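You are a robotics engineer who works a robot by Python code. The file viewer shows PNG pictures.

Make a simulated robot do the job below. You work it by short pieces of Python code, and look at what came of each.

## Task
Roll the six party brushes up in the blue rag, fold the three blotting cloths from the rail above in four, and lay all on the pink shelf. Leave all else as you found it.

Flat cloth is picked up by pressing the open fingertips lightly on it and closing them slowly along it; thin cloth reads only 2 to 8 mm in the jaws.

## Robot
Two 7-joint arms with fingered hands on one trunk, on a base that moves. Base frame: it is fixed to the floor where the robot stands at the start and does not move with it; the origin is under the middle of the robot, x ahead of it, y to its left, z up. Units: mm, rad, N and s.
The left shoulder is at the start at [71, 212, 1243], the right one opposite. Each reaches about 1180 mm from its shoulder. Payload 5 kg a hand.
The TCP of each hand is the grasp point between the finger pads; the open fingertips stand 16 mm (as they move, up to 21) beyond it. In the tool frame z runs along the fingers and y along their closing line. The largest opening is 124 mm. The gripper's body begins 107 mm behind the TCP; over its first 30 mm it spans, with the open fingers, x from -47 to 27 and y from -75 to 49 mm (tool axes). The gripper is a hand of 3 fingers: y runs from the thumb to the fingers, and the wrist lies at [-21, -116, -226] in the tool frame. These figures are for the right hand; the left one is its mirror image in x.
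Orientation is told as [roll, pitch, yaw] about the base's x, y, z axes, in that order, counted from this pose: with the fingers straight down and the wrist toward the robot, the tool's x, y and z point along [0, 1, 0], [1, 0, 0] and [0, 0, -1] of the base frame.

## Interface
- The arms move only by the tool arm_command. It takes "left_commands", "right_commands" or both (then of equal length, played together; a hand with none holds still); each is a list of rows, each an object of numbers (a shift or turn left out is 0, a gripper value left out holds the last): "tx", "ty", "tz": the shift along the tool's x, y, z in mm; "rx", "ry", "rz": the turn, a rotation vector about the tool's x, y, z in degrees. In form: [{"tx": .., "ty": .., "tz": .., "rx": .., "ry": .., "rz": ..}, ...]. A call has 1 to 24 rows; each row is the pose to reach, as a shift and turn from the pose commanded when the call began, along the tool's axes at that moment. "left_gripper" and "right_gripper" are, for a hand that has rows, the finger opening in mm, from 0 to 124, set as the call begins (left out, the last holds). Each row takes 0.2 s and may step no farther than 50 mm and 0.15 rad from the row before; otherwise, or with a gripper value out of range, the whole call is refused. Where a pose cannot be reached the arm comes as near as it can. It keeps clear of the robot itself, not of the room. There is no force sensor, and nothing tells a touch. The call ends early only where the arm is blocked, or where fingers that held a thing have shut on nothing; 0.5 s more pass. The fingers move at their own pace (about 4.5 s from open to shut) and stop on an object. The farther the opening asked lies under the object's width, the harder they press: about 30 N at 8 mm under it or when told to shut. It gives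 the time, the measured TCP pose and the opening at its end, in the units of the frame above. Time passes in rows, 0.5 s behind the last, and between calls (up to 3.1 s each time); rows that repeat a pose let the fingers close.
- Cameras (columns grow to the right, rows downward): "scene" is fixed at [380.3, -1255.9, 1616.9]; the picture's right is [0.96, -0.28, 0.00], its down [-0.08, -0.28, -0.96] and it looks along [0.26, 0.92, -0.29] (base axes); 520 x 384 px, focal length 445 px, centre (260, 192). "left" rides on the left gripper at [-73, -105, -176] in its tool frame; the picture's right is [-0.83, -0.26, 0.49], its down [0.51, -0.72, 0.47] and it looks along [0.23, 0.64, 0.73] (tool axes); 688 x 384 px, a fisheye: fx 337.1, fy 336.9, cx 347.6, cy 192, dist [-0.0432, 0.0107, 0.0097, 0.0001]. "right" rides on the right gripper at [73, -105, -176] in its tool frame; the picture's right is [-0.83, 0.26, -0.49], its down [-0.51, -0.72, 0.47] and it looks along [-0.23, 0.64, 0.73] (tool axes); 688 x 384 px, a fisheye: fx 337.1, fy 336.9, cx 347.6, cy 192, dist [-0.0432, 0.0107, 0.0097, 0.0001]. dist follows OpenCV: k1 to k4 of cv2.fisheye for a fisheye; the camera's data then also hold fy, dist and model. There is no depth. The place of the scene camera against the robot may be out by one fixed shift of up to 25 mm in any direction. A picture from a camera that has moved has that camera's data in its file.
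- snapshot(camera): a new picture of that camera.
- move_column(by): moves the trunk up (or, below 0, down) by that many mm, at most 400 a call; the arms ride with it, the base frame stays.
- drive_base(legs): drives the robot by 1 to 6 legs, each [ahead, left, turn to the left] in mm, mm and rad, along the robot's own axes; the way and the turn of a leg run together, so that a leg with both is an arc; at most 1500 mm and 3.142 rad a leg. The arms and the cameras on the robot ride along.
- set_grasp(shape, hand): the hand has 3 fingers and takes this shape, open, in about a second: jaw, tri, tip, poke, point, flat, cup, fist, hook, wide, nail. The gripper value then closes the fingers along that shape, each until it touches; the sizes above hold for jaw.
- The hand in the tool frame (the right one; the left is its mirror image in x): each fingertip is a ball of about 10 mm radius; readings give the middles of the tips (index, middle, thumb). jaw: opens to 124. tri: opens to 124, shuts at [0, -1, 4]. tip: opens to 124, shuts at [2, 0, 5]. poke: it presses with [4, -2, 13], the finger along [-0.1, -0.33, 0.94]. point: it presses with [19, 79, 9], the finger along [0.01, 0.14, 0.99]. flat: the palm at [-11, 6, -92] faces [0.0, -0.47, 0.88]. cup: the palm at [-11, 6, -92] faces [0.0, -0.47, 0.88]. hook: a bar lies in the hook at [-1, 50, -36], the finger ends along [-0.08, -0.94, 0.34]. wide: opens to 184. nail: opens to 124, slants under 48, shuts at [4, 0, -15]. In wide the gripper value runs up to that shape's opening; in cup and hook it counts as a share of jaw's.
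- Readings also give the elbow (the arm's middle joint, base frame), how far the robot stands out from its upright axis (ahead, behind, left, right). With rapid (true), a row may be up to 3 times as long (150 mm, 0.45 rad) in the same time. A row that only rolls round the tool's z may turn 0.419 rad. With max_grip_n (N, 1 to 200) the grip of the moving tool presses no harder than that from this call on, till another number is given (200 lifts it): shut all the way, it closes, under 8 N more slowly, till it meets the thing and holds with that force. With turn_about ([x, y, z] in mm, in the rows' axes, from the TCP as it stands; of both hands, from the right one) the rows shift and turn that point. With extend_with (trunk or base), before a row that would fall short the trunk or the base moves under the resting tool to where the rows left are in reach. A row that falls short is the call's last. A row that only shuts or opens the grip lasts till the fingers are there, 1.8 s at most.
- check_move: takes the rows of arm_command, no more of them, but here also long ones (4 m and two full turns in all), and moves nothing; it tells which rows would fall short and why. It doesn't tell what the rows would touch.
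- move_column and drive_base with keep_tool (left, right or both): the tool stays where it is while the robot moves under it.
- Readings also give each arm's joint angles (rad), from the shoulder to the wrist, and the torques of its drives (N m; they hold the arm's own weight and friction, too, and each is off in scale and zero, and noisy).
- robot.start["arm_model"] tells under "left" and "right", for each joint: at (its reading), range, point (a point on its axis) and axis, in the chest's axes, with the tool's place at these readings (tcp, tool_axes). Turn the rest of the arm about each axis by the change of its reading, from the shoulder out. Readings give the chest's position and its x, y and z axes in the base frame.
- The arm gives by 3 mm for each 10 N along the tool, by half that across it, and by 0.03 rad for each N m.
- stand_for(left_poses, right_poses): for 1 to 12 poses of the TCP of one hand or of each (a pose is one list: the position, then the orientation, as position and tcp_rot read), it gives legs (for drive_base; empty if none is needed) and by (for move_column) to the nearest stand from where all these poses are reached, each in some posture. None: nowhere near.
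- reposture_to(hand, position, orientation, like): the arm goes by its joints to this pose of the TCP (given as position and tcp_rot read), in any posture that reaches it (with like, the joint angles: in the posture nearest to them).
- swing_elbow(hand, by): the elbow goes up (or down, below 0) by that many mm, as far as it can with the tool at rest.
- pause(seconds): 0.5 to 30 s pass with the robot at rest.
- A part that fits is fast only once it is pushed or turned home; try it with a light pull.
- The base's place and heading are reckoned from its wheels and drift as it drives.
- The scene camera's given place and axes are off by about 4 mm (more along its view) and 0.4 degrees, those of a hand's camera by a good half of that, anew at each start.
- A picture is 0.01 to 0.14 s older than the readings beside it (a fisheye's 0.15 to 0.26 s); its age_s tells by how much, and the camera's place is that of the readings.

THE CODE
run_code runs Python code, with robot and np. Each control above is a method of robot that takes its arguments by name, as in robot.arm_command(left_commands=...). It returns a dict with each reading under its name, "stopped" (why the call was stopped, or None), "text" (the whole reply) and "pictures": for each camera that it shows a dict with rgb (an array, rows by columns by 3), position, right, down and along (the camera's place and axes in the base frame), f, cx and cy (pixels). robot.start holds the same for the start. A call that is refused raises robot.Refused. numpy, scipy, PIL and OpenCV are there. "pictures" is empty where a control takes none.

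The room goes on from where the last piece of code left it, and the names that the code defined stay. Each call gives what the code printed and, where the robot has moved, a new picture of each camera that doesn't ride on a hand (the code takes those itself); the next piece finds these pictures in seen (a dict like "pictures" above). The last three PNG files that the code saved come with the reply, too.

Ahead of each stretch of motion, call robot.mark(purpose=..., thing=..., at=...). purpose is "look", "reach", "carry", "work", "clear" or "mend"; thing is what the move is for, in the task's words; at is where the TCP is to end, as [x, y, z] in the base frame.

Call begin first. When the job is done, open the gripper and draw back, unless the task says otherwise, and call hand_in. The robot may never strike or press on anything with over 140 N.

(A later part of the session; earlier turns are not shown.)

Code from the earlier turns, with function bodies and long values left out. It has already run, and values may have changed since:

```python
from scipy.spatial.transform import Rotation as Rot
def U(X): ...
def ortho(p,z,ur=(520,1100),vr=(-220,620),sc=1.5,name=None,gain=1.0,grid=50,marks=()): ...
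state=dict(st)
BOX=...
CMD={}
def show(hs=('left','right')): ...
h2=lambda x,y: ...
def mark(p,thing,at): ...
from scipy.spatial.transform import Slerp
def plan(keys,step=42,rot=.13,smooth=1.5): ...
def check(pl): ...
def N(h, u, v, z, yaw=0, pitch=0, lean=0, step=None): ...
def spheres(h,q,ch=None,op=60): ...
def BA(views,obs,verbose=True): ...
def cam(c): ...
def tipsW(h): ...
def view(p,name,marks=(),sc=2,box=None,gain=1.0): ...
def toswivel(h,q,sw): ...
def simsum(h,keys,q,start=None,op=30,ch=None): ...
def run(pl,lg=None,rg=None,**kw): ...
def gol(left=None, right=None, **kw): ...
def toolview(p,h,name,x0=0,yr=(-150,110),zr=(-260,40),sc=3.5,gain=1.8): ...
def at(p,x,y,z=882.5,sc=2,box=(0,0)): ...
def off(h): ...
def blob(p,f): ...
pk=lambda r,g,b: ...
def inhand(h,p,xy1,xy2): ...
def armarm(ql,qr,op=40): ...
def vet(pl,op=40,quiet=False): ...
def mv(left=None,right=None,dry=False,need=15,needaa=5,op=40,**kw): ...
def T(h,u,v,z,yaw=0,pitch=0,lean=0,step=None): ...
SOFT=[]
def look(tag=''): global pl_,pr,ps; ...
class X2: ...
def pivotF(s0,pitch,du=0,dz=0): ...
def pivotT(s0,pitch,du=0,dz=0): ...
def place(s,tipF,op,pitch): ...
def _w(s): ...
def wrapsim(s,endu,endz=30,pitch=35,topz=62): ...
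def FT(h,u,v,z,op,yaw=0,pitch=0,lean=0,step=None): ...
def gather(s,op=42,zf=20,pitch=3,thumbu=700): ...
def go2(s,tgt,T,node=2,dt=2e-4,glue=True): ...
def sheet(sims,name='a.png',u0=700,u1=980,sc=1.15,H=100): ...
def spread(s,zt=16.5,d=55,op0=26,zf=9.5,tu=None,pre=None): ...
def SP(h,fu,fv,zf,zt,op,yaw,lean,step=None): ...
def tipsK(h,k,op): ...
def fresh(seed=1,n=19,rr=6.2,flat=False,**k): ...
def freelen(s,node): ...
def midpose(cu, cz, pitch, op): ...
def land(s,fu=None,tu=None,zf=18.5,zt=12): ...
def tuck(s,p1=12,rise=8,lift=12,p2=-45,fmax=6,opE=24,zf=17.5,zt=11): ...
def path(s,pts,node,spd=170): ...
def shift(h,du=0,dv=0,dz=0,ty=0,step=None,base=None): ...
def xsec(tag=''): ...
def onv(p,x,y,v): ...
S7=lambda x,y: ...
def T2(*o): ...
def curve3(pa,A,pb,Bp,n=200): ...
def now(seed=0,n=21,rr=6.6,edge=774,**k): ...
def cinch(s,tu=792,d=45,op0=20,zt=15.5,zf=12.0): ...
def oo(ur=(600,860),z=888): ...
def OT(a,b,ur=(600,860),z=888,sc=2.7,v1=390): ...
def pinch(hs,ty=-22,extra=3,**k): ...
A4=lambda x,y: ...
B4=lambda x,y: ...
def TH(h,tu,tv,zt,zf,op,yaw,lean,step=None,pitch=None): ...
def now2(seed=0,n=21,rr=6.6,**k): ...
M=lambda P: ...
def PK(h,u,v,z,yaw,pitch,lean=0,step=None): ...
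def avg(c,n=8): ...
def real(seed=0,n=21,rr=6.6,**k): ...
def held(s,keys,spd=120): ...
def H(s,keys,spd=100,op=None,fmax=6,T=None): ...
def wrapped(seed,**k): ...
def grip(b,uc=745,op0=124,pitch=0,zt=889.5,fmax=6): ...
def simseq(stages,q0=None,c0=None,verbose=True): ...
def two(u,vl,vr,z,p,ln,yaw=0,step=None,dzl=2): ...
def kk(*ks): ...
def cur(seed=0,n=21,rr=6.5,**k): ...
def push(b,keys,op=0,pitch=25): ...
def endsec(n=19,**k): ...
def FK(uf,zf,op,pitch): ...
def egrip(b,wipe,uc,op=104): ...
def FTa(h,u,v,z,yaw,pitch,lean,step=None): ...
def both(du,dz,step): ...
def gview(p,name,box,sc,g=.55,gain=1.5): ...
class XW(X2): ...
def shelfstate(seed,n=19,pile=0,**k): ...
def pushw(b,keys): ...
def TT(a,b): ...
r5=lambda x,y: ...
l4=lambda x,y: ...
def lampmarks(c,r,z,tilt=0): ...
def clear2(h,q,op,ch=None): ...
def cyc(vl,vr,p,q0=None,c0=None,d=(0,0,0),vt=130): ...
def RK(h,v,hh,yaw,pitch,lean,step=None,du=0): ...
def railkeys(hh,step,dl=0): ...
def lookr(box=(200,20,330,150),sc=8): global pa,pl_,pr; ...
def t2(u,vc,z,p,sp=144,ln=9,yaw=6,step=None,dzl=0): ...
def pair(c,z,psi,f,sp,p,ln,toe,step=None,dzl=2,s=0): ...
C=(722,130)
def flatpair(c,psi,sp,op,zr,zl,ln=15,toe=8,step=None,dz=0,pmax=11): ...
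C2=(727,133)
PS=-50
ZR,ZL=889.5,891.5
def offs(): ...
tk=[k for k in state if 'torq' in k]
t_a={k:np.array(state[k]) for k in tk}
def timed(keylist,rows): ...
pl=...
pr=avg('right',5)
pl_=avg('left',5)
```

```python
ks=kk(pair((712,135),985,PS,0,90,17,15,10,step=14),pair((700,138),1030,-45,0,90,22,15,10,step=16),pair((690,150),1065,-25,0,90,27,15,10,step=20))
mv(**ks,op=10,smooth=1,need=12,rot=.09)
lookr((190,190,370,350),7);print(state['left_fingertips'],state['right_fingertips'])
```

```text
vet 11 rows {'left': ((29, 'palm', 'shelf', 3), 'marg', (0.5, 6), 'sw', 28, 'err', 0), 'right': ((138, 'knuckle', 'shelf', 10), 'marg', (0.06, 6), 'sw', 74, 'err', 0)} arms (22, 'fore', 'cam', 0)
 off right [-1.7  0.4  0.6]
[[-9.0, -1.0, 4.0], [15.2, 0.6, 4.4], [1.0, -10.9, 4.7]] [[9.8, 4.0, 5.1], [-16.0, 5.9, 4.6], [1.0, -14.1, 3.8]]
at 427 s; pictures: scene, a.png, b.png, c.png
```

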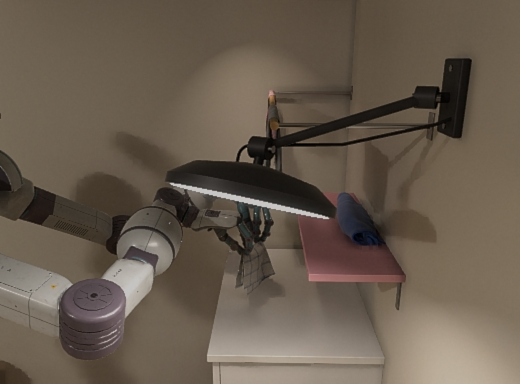

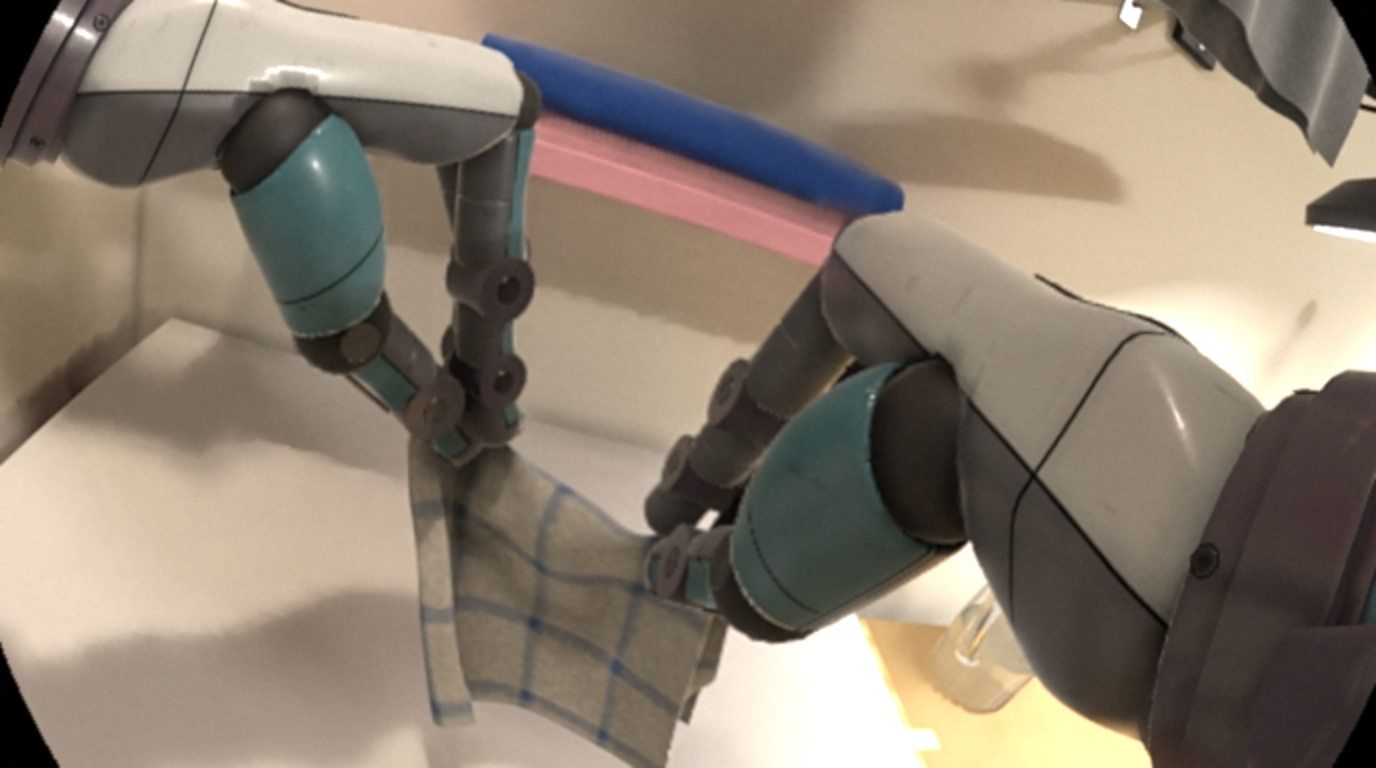

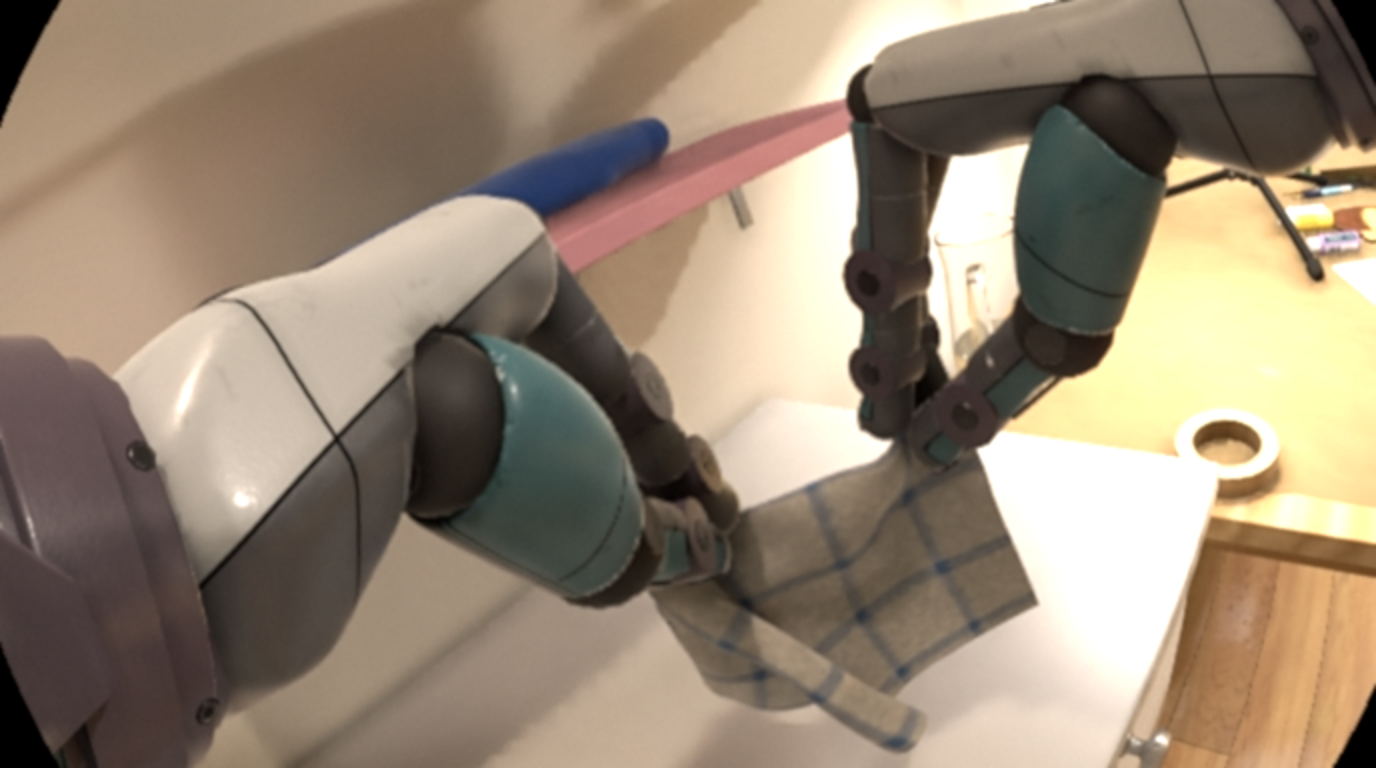

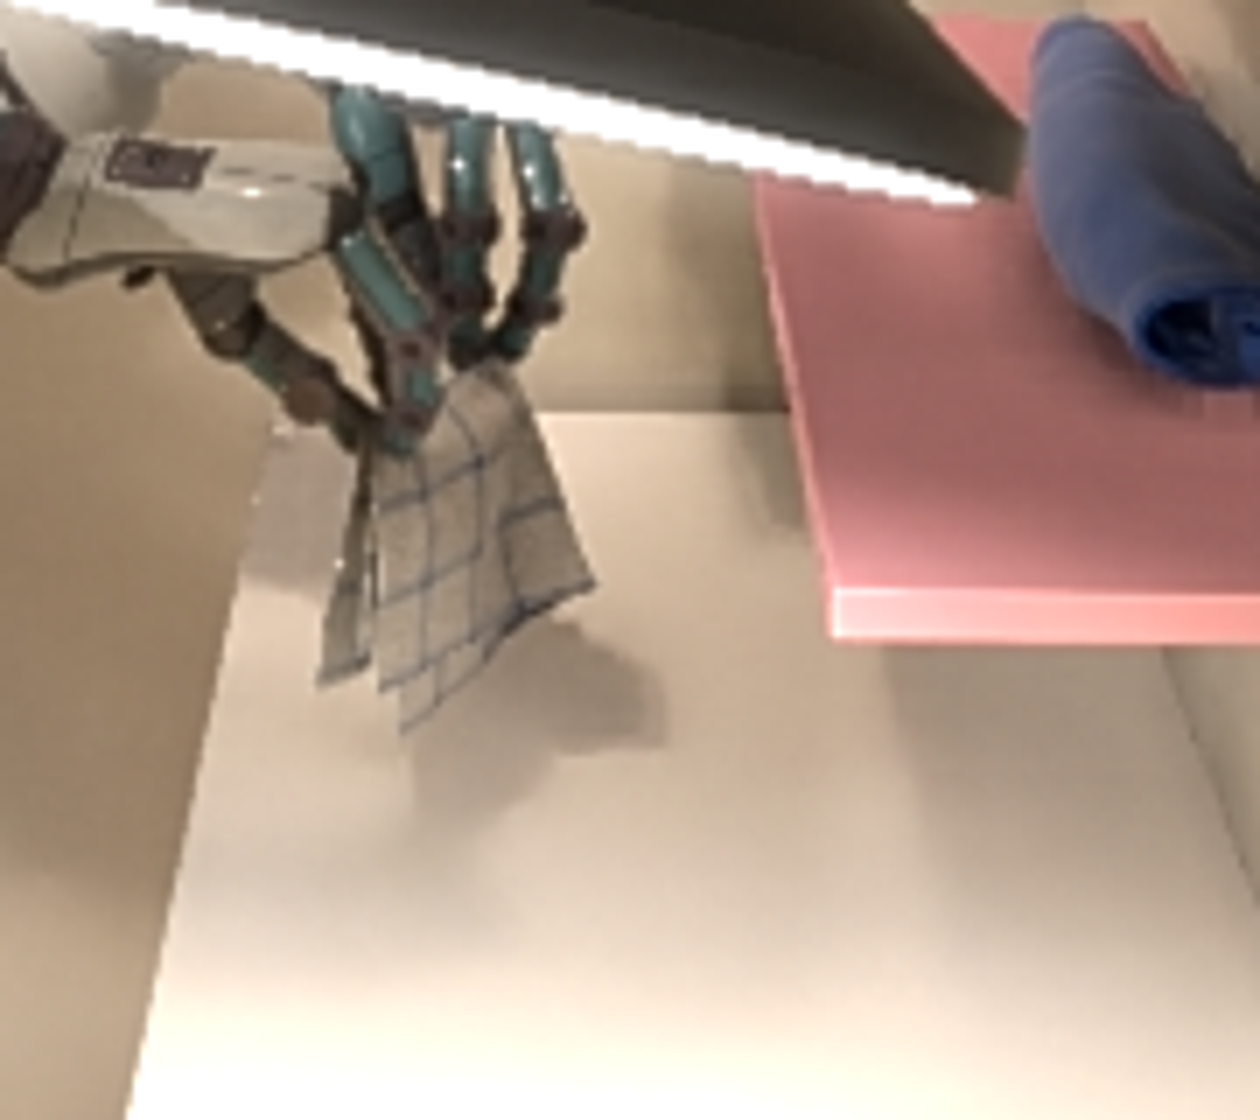

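```python
VS=-123
ks=kk(pair((705,40),1150,-10,0,90,40,15,10,dzl=1),pair((750,-90),1205,0,0,90,49,15,10,dzl=1),pair((830,VS),1205,0,0,90,49,15,10,step=30,dzl=1),pair((900,VS),1190,0,0,90,47,15,10,step=22,dzl=1),pair((948,VS),1175,0,0,90,45,15,10,step=16,dzl=1))
mark('carry','blotting cloth (checkered)',(948,VS,1175))
mv(**ks,op=10,smooth=1.5,need=8,rot=.11)
lookr((280,190,420,300),9);show();print(state['left_fingertips'],state['right_fingertips'])
```

```text
vet 18 rows {'left': ((11, 'palm', 'c_grey', 9), 'marg', (0.27, 2), 'sw', 23, 'err', 0), 'right': ((4, 'wrist', 'lamp', 10), 'marg', (0.39, 6), 'sw', 87, 'err', 0)} arms (48, 'cam', 'cam', 0)
Traceback (most recent call last):
  File "code254", line 4, in <module>
    mv(**ks,op=10,smooth=1.5,need=8,rot=.11)
    ~~^^^^^^^^^^^^^^^^^^^^^^^^^^^^^^^^^^^^^^
  File "code61", line 34, in mv
    assert w>=need and aa>=needaa,'too close, not moved'
           ^^^^^^^^^^^^^^^^^^^^^^
AssertionError: too close, not moved
at 427 s; pictures: none, as the robot has not moved
```

```python
ks=kk(pair((705,40),1150,-10,0,90,44,14,9,dzl=1),pair((750,-90),1200,0,0,90,58,12,8,dzl=1),pair((830,VS),1200,0,0,90,58,12,8,step=30,dzl=1),pair((900,VS),1189,0,0,90,54,12,8,step=22,dzl=1),pair((948,VS),1176,0,0,90,50,12,8,step=16,dzl=1))
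mv(**ks,op=10,smooth=1.5,need=12,rot=.11)
lookr((280,190,420,300),9);show();print(state['left_fingertips'],state['right_fingertips'])
```

```text
vet 19 rows {'left': ((28, 'palm', 'c_grey', 10), 'marg', (0.22, 2), 'sw', 17, 'err', 0), 'right': ((28, 'thumb', 'shelf', 18), 'marg', (0.39, 6), 'sw', 85, 'err', 0)} arms (24, 'cam', 'cam', 14)
 off left [-2.2 -1.1  2.1]
 off right [-2.4 -0.3  1.2]
left tcp [ 945.8  -79.1 1179.1] ypl [-8.2 50.3 11.9] w 0.0 q [ 1.69 -0.02 -0.82  0.97  0.26 -0.44  0.65] sw 43 elb [ 340.  217. 1102.] (34, 'thumb', 'shelf')
right tcp [ 945.6 -168.3 1177.2] ypl [  8.   50.2 -12.1] w 0.0 q [ 1.93  0.84 -1.43  1.35  0.13 -0.37  1.49] sw 85 elb [ 349. -514. 1211.] (31, 'thumb', 'shelf')
t 430.9 stopped None base [-155.2, 0.5, -0.132] chest [-105.9, -7.0, 1252.8] [-438.0, 126.0]
[[-9.0, -1.0, 4.0], [15.0, 0.3, 4.0], [2.0, -10.8, 4.1]] [[9.8, 4.0, 5.1], [-16.1, 5.8, 4.1], [1.0, -14.1, 3.8]]
at 431 s; pictures: scene, a.png, b.png, c.png
```

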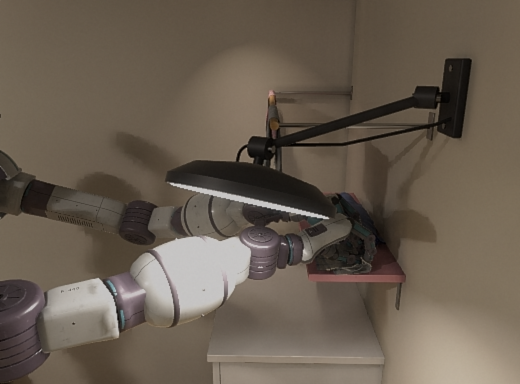

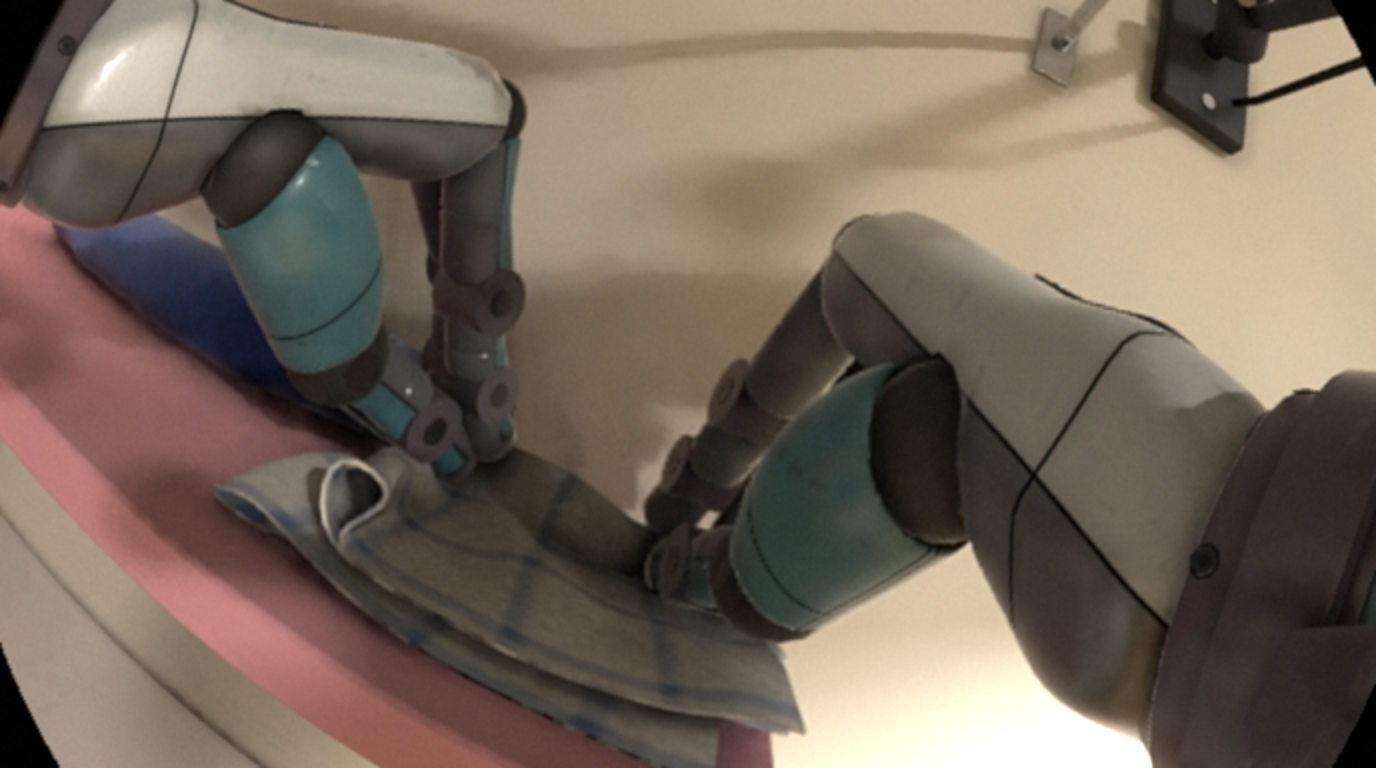

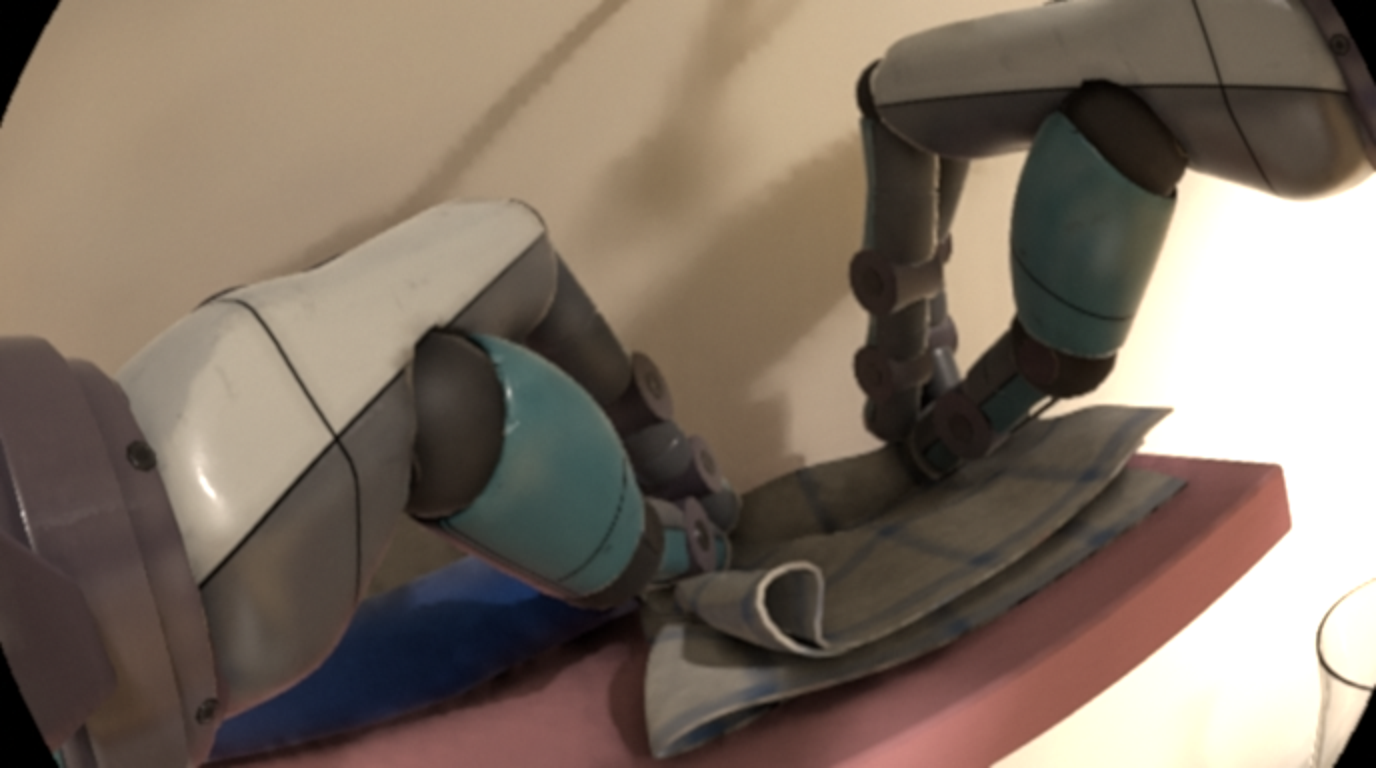

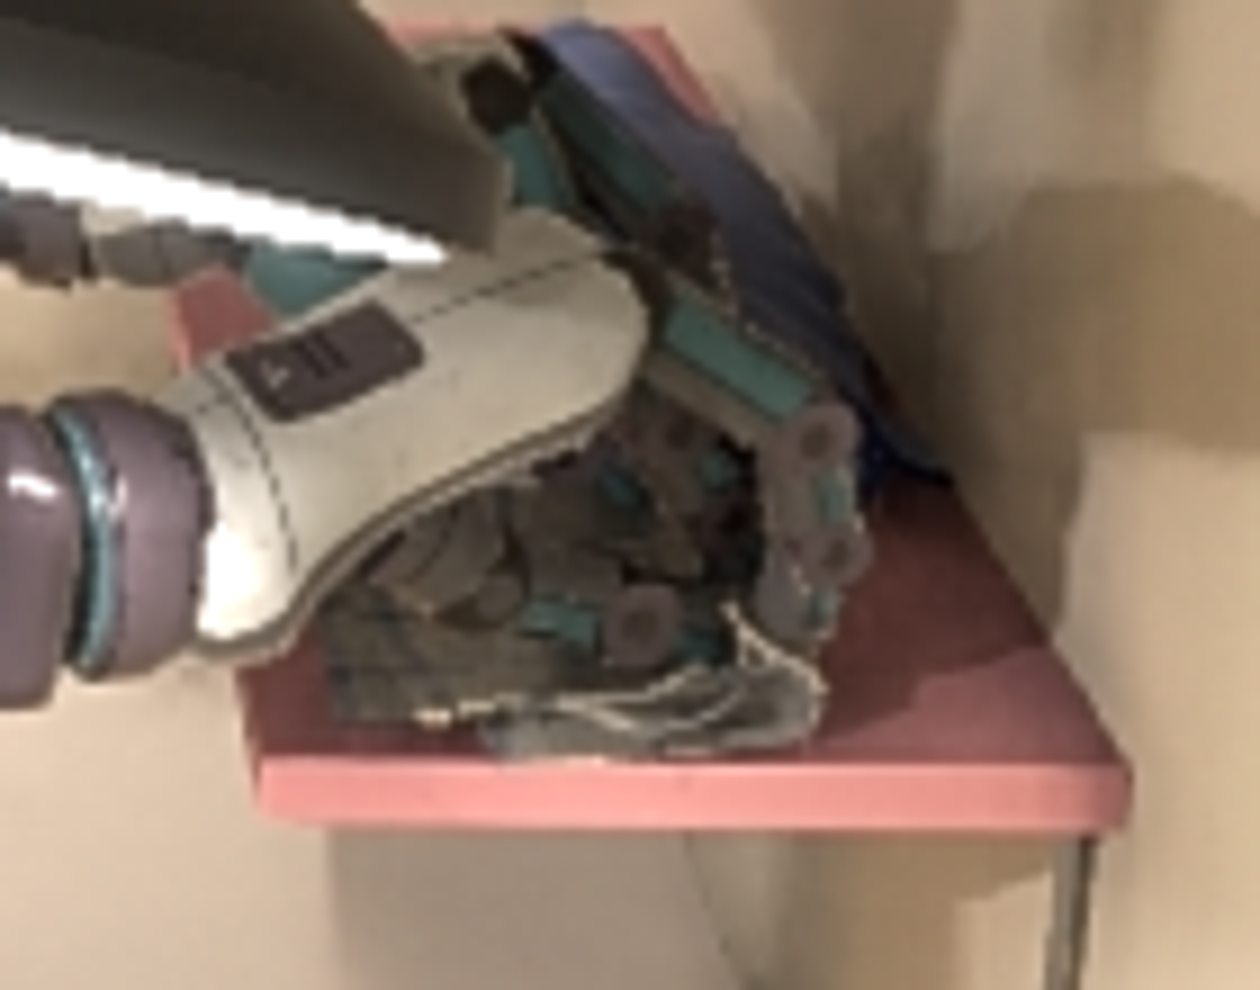

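```python
ks=kk(pair((956,VS),1183,0,0,90,50,12,8,step=2.6,dzl=1),pair((962,VS),1205,0,0,94,54,12,8,step=10,dzl=1),pair((900,VS+10),1218,0,0,104,58,12,8,step=25,dzl=1))
mark('clear','blotting cloth (checkered)',(900,VS+10,1218))
mv(**ks,op=36,smooth=1,need=12,lg=36,rg=36)
lookr((290,205,410,295),10)
```

```text
vet 10 rows {'left': ((24, 'thumb', 'shelf', 0), 'marg', (0.36, 2), 'sw', 38, 'err', 0), 'right': ((20, 'wrist', 'lamp', 6), 'marg', (0.98, 4), 'sw', 79, 'err', 0)} arms (24, 'cam', 'cam', 0)
 off right [-1.7  0.1  1. ]
at 434 s; pictures: scene, a.png, b.png, c.png
```

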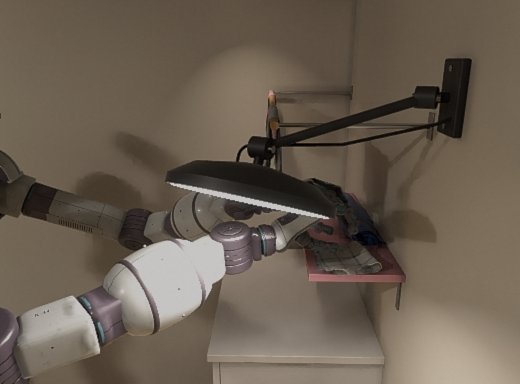

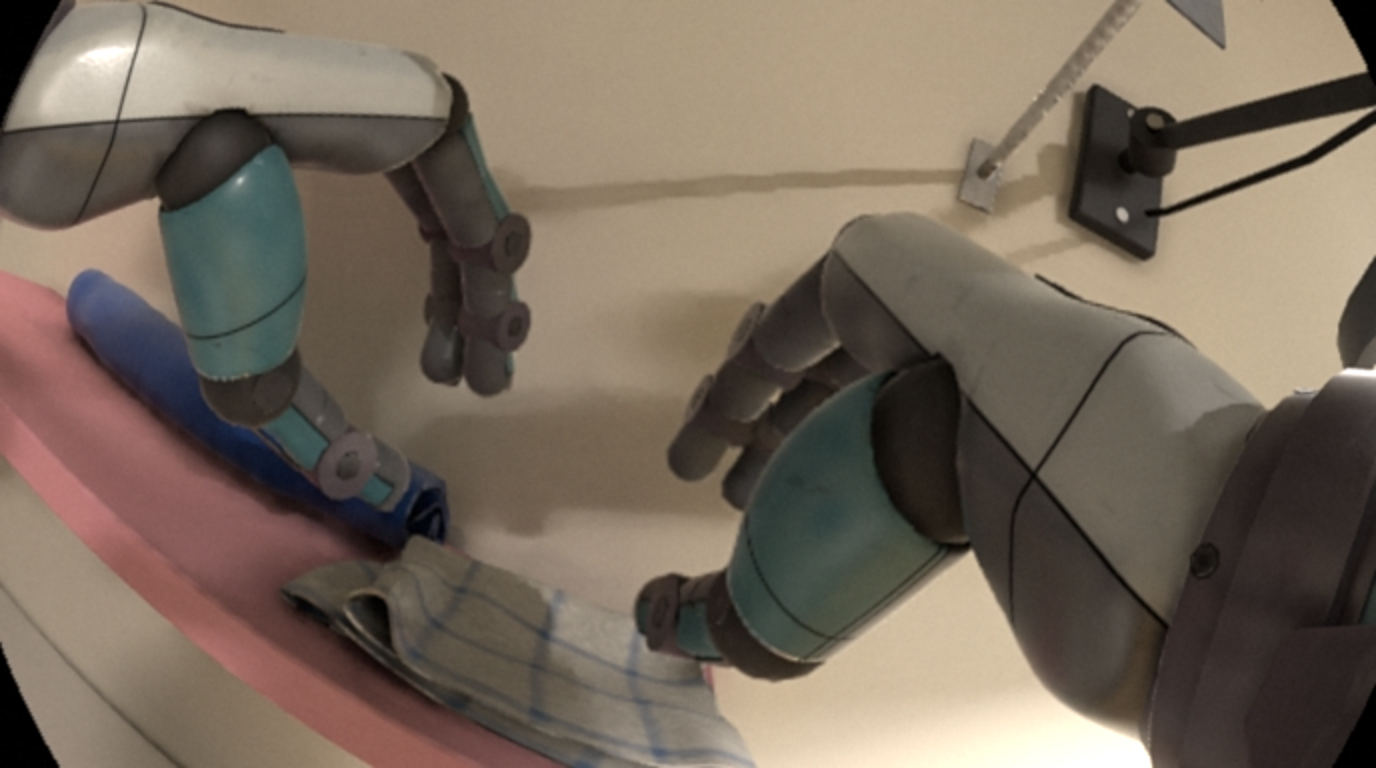

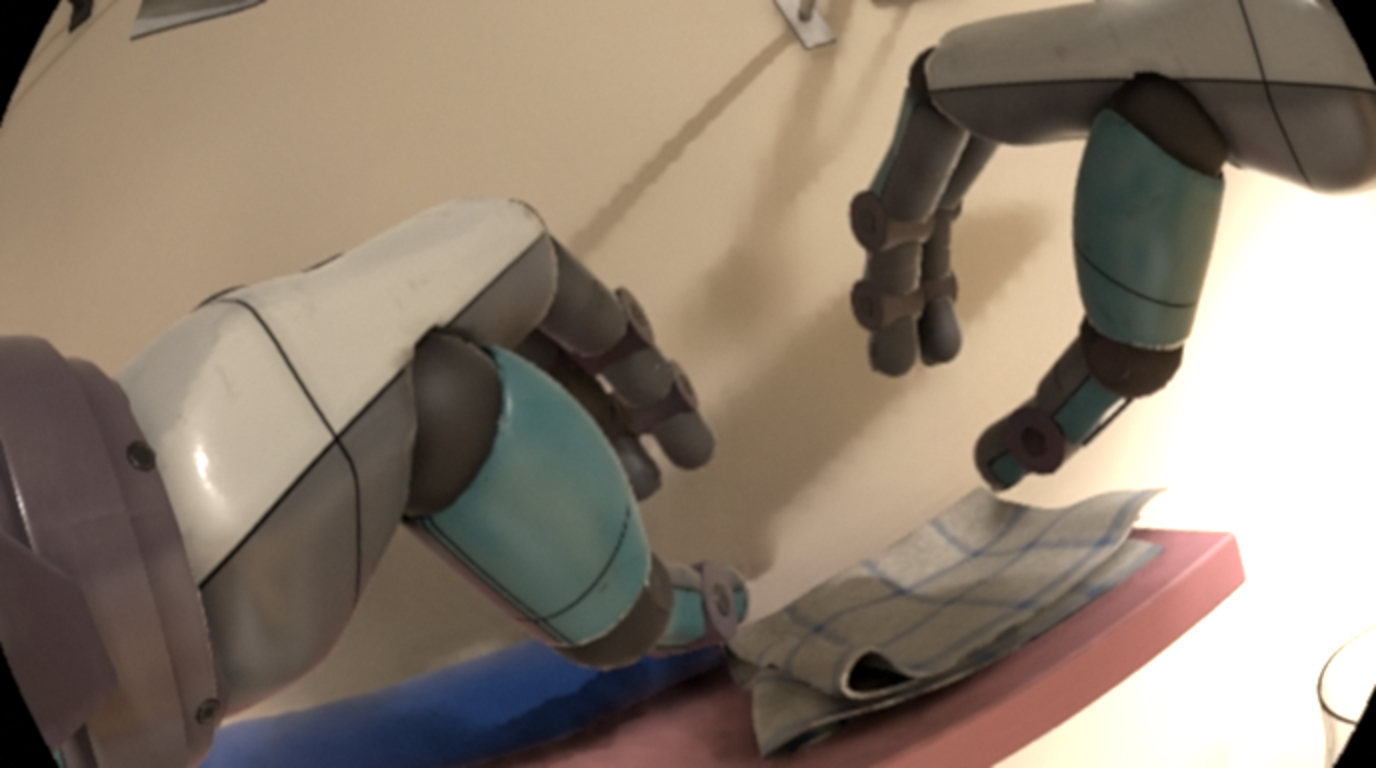

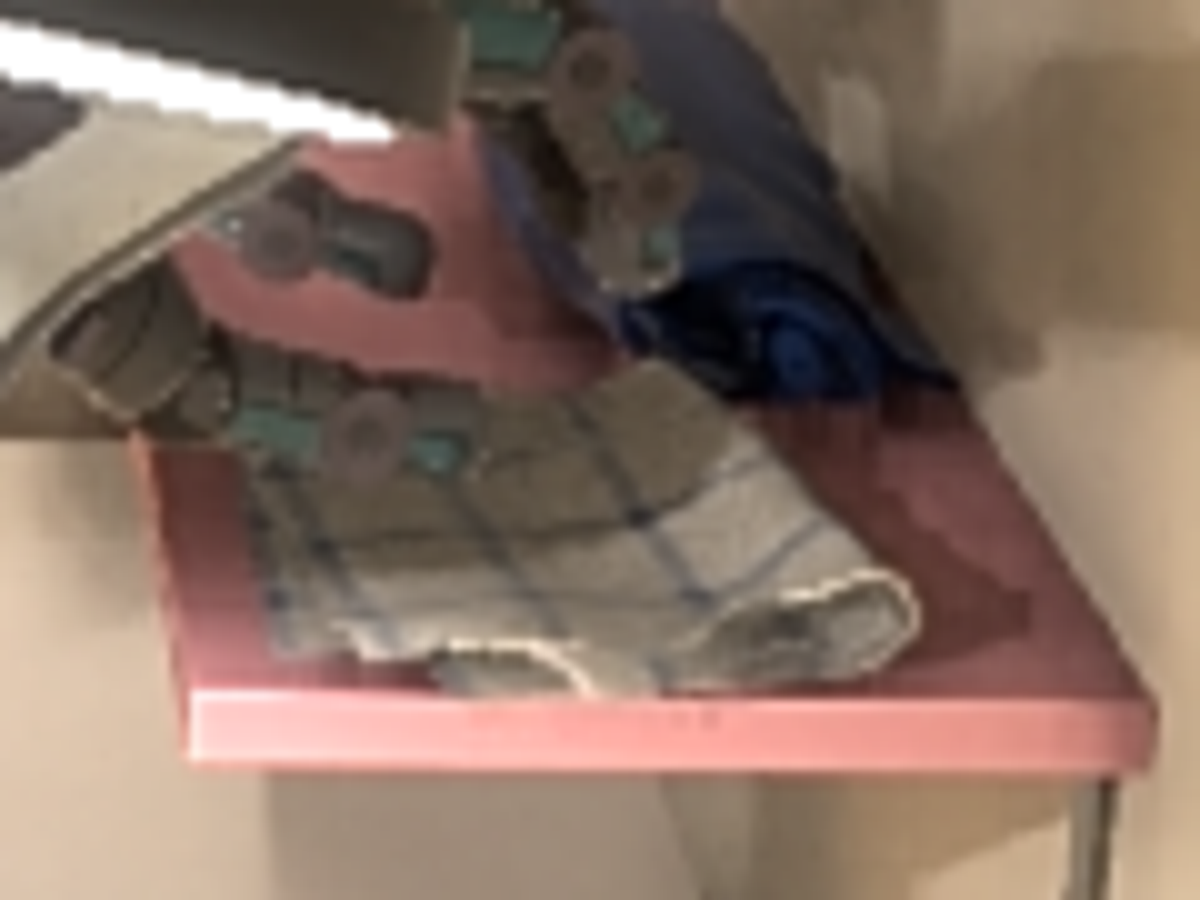

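```python
pr=avg('right',6);pl_=avg('left',6);pa=avg('scene',12)
gview(pr,'a.png',(130,250,390,384),5,g=.7);gview(pl_,'b.png',(340,230,630,384),4.6,g=.7)
def S10(x,y): return (290+x/10-.5,205+y/10-.5)
for nm,s_,l_ in [('top NR',(335,625),(1165,490)),('bottom NR',(278,655),(1163,549)),('far R',(870,572),(985,490))]:
    print(nm,T2((pa,*S10(*s_)),(pl_,*h2(*l_))))
print('bottom NL',TT((283,590),(765,757)),'top NL',TT((346,607),(843,685)),'far L',TT((412,540),(735,630)),'dots',TT((545,635),(872,570)),TT((540,714),(1008,552)))
ortho(pa,1152,ur=(810,1040),vr=(-250,20),sc=3.5,name='c.png',gain=2,grid=25)
```

```text
top NR (array([ 858., -205., 1163.]), [0.3, 0.3])
bottom NR (array([ 848., -190., 1149.]), [1.2, 1.2])
far R (array([ 976., -192., 1170.]), [0.5, 0.5])
bottom NL (array([ 860.,  -55., 1149.]), array([0., 0.])) top NL (array([ 852.,  -83., 1161.]), array([1.7, 1.7])) far L (array([ 941.,  -61., 1167.]), array([2.5, 2.5])) dots (array([ 955., -124., 1158.]), array([8.1, 8.1])) (array([ 855., -144., 1166.]), array([8.3, 8.3]))
at 434 s; pictures: a.png, b.png, c.png
```

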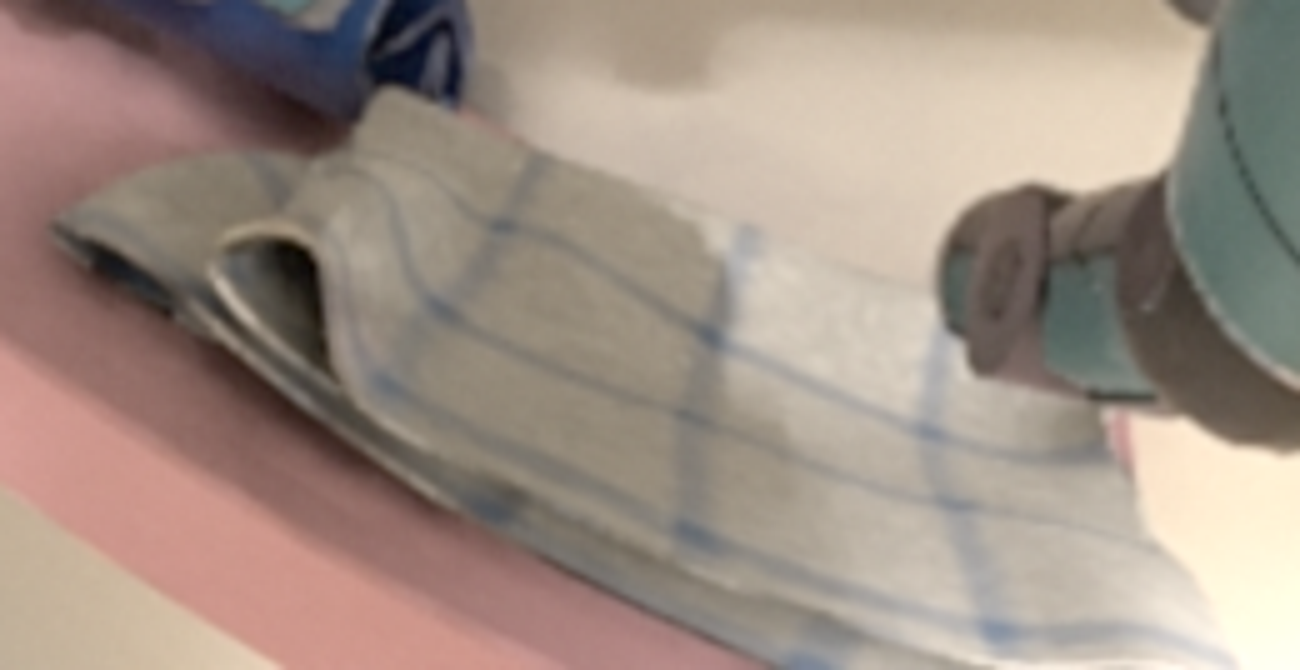

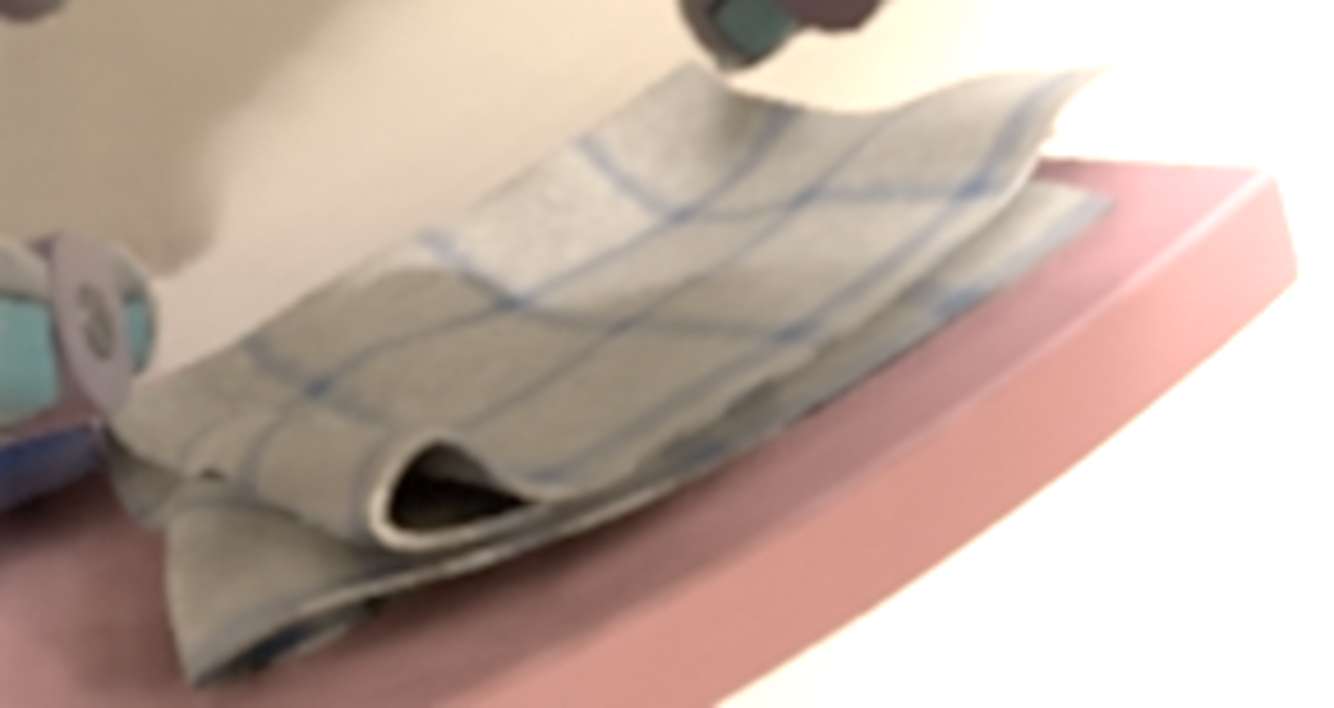

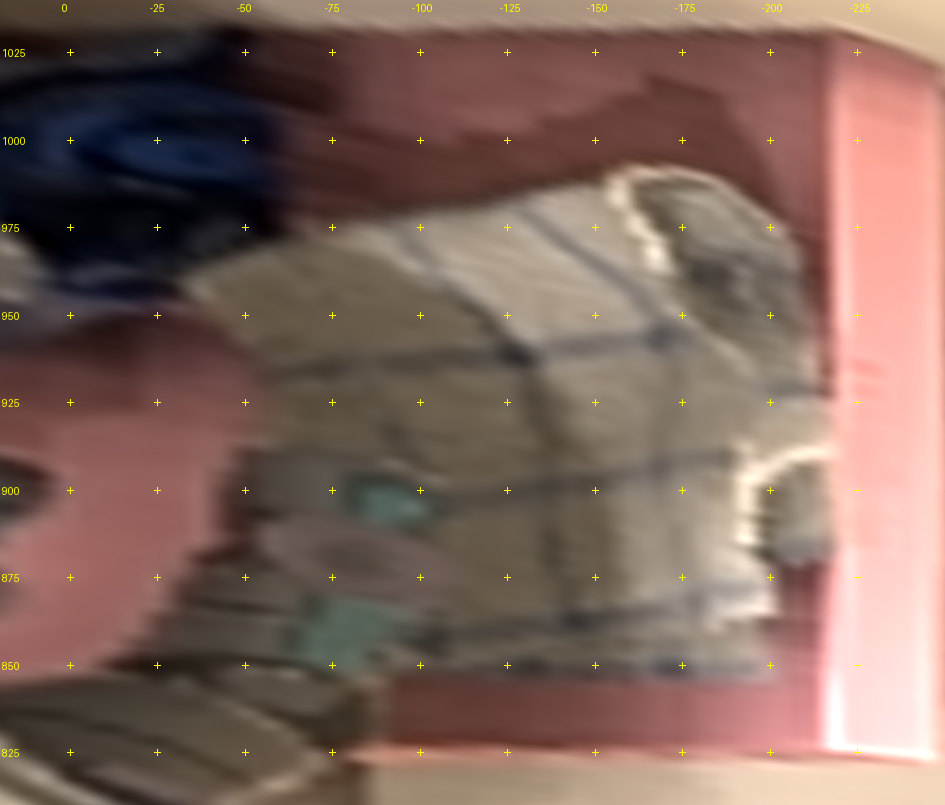

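```python
BOX['pk1']=([848,-205,1144],[978,-55,1172]);BOX['roll']=([942,-55,1144],[1036,272,1192]);SOFT[:]=['rail','c_grey','c_pink','pk1','roll']
GV=-114
def out_keys(): return kk(pair((780,GV+5),1212,0,0,125,58,11,8,dzl=0),pair((650,GV+5),1230,0,0,142,55,9,6,dzl=0))
def up_keys(): return kk(pair((630,GV),1385,0,0,142,48,9,6,dzl=0),pair((690,GV),1520,0,0,142,28,9,6,dzl=0),pair((742,GV),1535,0,0,142,14,9,6,dzl=0),pair((747,GV),1484,0,0,142,8,9,5,dzl=0),pair((738,GV),1570,0,0,144,14,9,6,dzl=0),pair((715,GV),1625,0,0,144,24,9,6,dzl=0))
def dn_keys(): return kk(pair((668,GV+10),1605,0,0,144,30,9,6,dzl=0),pair((650,GV+60),1480,0,0,144,35,9,6,dzl=0),pair((660,60),1280,0,0,144,38,9,6),pair((690,100),1110,15,0,144,28,9,6),pair(C,1022,45,-90,144,22,9,7),pair(C,900,45,55,144,11,9,7))
q1,c1=simseq([(out_keys(),36,(0,0,0))])
for sw in (None,60,45):
    q0=dict(q1)
    if sw: q0['right']=toswivel('right',q1['right'],sw)
    q2,c2=simseq([(up_keys(),36,(0,0,0))],q0=q0,c0=c1)
    sv=BOX.pop('c_grey');simseq([(dn_keys(),10,(0,0,0))],q0=q2,c0=c2);BOX['c_grey']=sv
```

```text
left 10 (12, 'palm', 'c_grey', 1) marg (0.47, 4) sw 40 err 0 [ 1.35  0.25 -0.74  2.04 -0.02 -1.08  0.79]
   right 10 (13, 'palm', 'c_grey', 1) marg (0.25, 4) sw 83 err 0 [ 1.77  1.25 -1.23  2.26  0.03 -0.94  1.54]
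   arms (40, 'cam', 'cam')
   left 21 (85, 'palm', 'c_grey', 14) marg (0.28, 2) sw 39 err 0 [ 2.34 -0.08 -0.51  0.97  0.64 -1.58  0.45]
   right 21 (64, 'fore', 'lamp', 14) marg (0.25, 4) sw 63 err 0 [ 2.55  0.71 -1.12  1.27  1.22 -1.47  0.6 ]
   arms (22, 'cam', 'cam')
   left 33 (86, 'elbow', 'leftwall', 15) marg (0.19, 6) sw 32 err 0 [ 1.17  0.27 -0.56  1.63 -0.05 -1.52  1.02]
   right 33 (23, 'wrist', 'shelf', 32) marg (0.43, 1) sw 88 err 0 [ 1.85  0.39 -1.55  0.98  1.84 -0.64 -0.32]
   arms (33, 'cam', 'cam')
 swing to 60 [ 1.15  1.   -0.46  2.26  0.16 -0.97  1.07] dz -153 margin 0.25
   left 21 (85, 'palm', 'c_grey', 14) marg (0.28, 2) sw 39 err 0 [ 2.34 -0.08 -0.51  0.97  0.64 -1.58  0.45]
   right 21 (35, 'fore', 'lamp', 14) marg (0.24, 6) sw 40 err 0 [ 2.33  0.57 -0.66  1.27  0.9  -1.68  0.48]
   arms (22, 'cam', 'cam')
   left 33 (86, 'elbow', 'leftwall', 15) marg (0.19, 6) sw 32 err 0 [ 1.17  0.27 -0.56  1.63 -0.05 -1.52  1.02]
   right 33 (22, 'wrist', 'shelf', 32) marg (0.32, 6) sw 62 err 0 [ 1.64  0.34 -1.06  0.98  1.42 -0.87 -0.3 ]
   arms (33, 'cam', 'cam')
 swing to 45 [ 1.03  0.79 -0.23  2.26  0.22 -1.02  0.79] dz -235 margin 0.25
   left 21 (85, 'palm', 'c_grey', 14) marg (0.28, 2) sw 39 err 0 [ 2.34 -0.08 -0.51  0.97  0.64 -1.58  0.45]
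   right 21 (29, 'fore', 'lamp', 14) marg (0.17, 6) sw 31 err 0 [ 2.27  0.5  -0.51  1.27  0.77 -1.75  0.42]
   arms (22, 'cam', 'cam')
   left 33 (86, 'elbow', 'leftwall', 15) marg (0.19, 6) sw 32 err 0 [ 1.17  0.27 -0.56  1.63 -0.05 -1.52  1.02]
   right 33 (23, 'wrist', 'shelf', 32) marg (0.25, 6) sw 52 err 0 [ 1.57  0.29 -0.88  0.98  1.29 -0.95 -0.32]
   arms (33, 'cam', 'cam')
at 434 s; pictures: none, as the robot has not moved
```

```python
mark('reach','blotting cloth (grey)',(745,GV,1535))
mv(**out_keys(),op=40,smooth=1.2,need=10,lg=44,rg=44)
pr=avg('right',4);pl_=avg('left',4);view(pr,'a.png',gain=1.4);view(pl_,'b.png',gain=1.4);gview(avg('scene',12),'c.png',(295,190,410,290),10,g=.7,gain=1.8)
```

```text
vet 8 rows {'left': ((12, 'palm', 'c_grey', 1), 'marg', (0.47, 4), 'sw', 40, 'err', 0), 'right': ((13, 'palm', 'c_grey', 1), 'marg', (0.25, 4), 'sw', 83, 'err', 0)} arms (41, 'cam', 'cam', 0)
 off left [-1.9 -0.8  0.6]
at 436 s; pictures: scene, a.png, b.png, c.png
```

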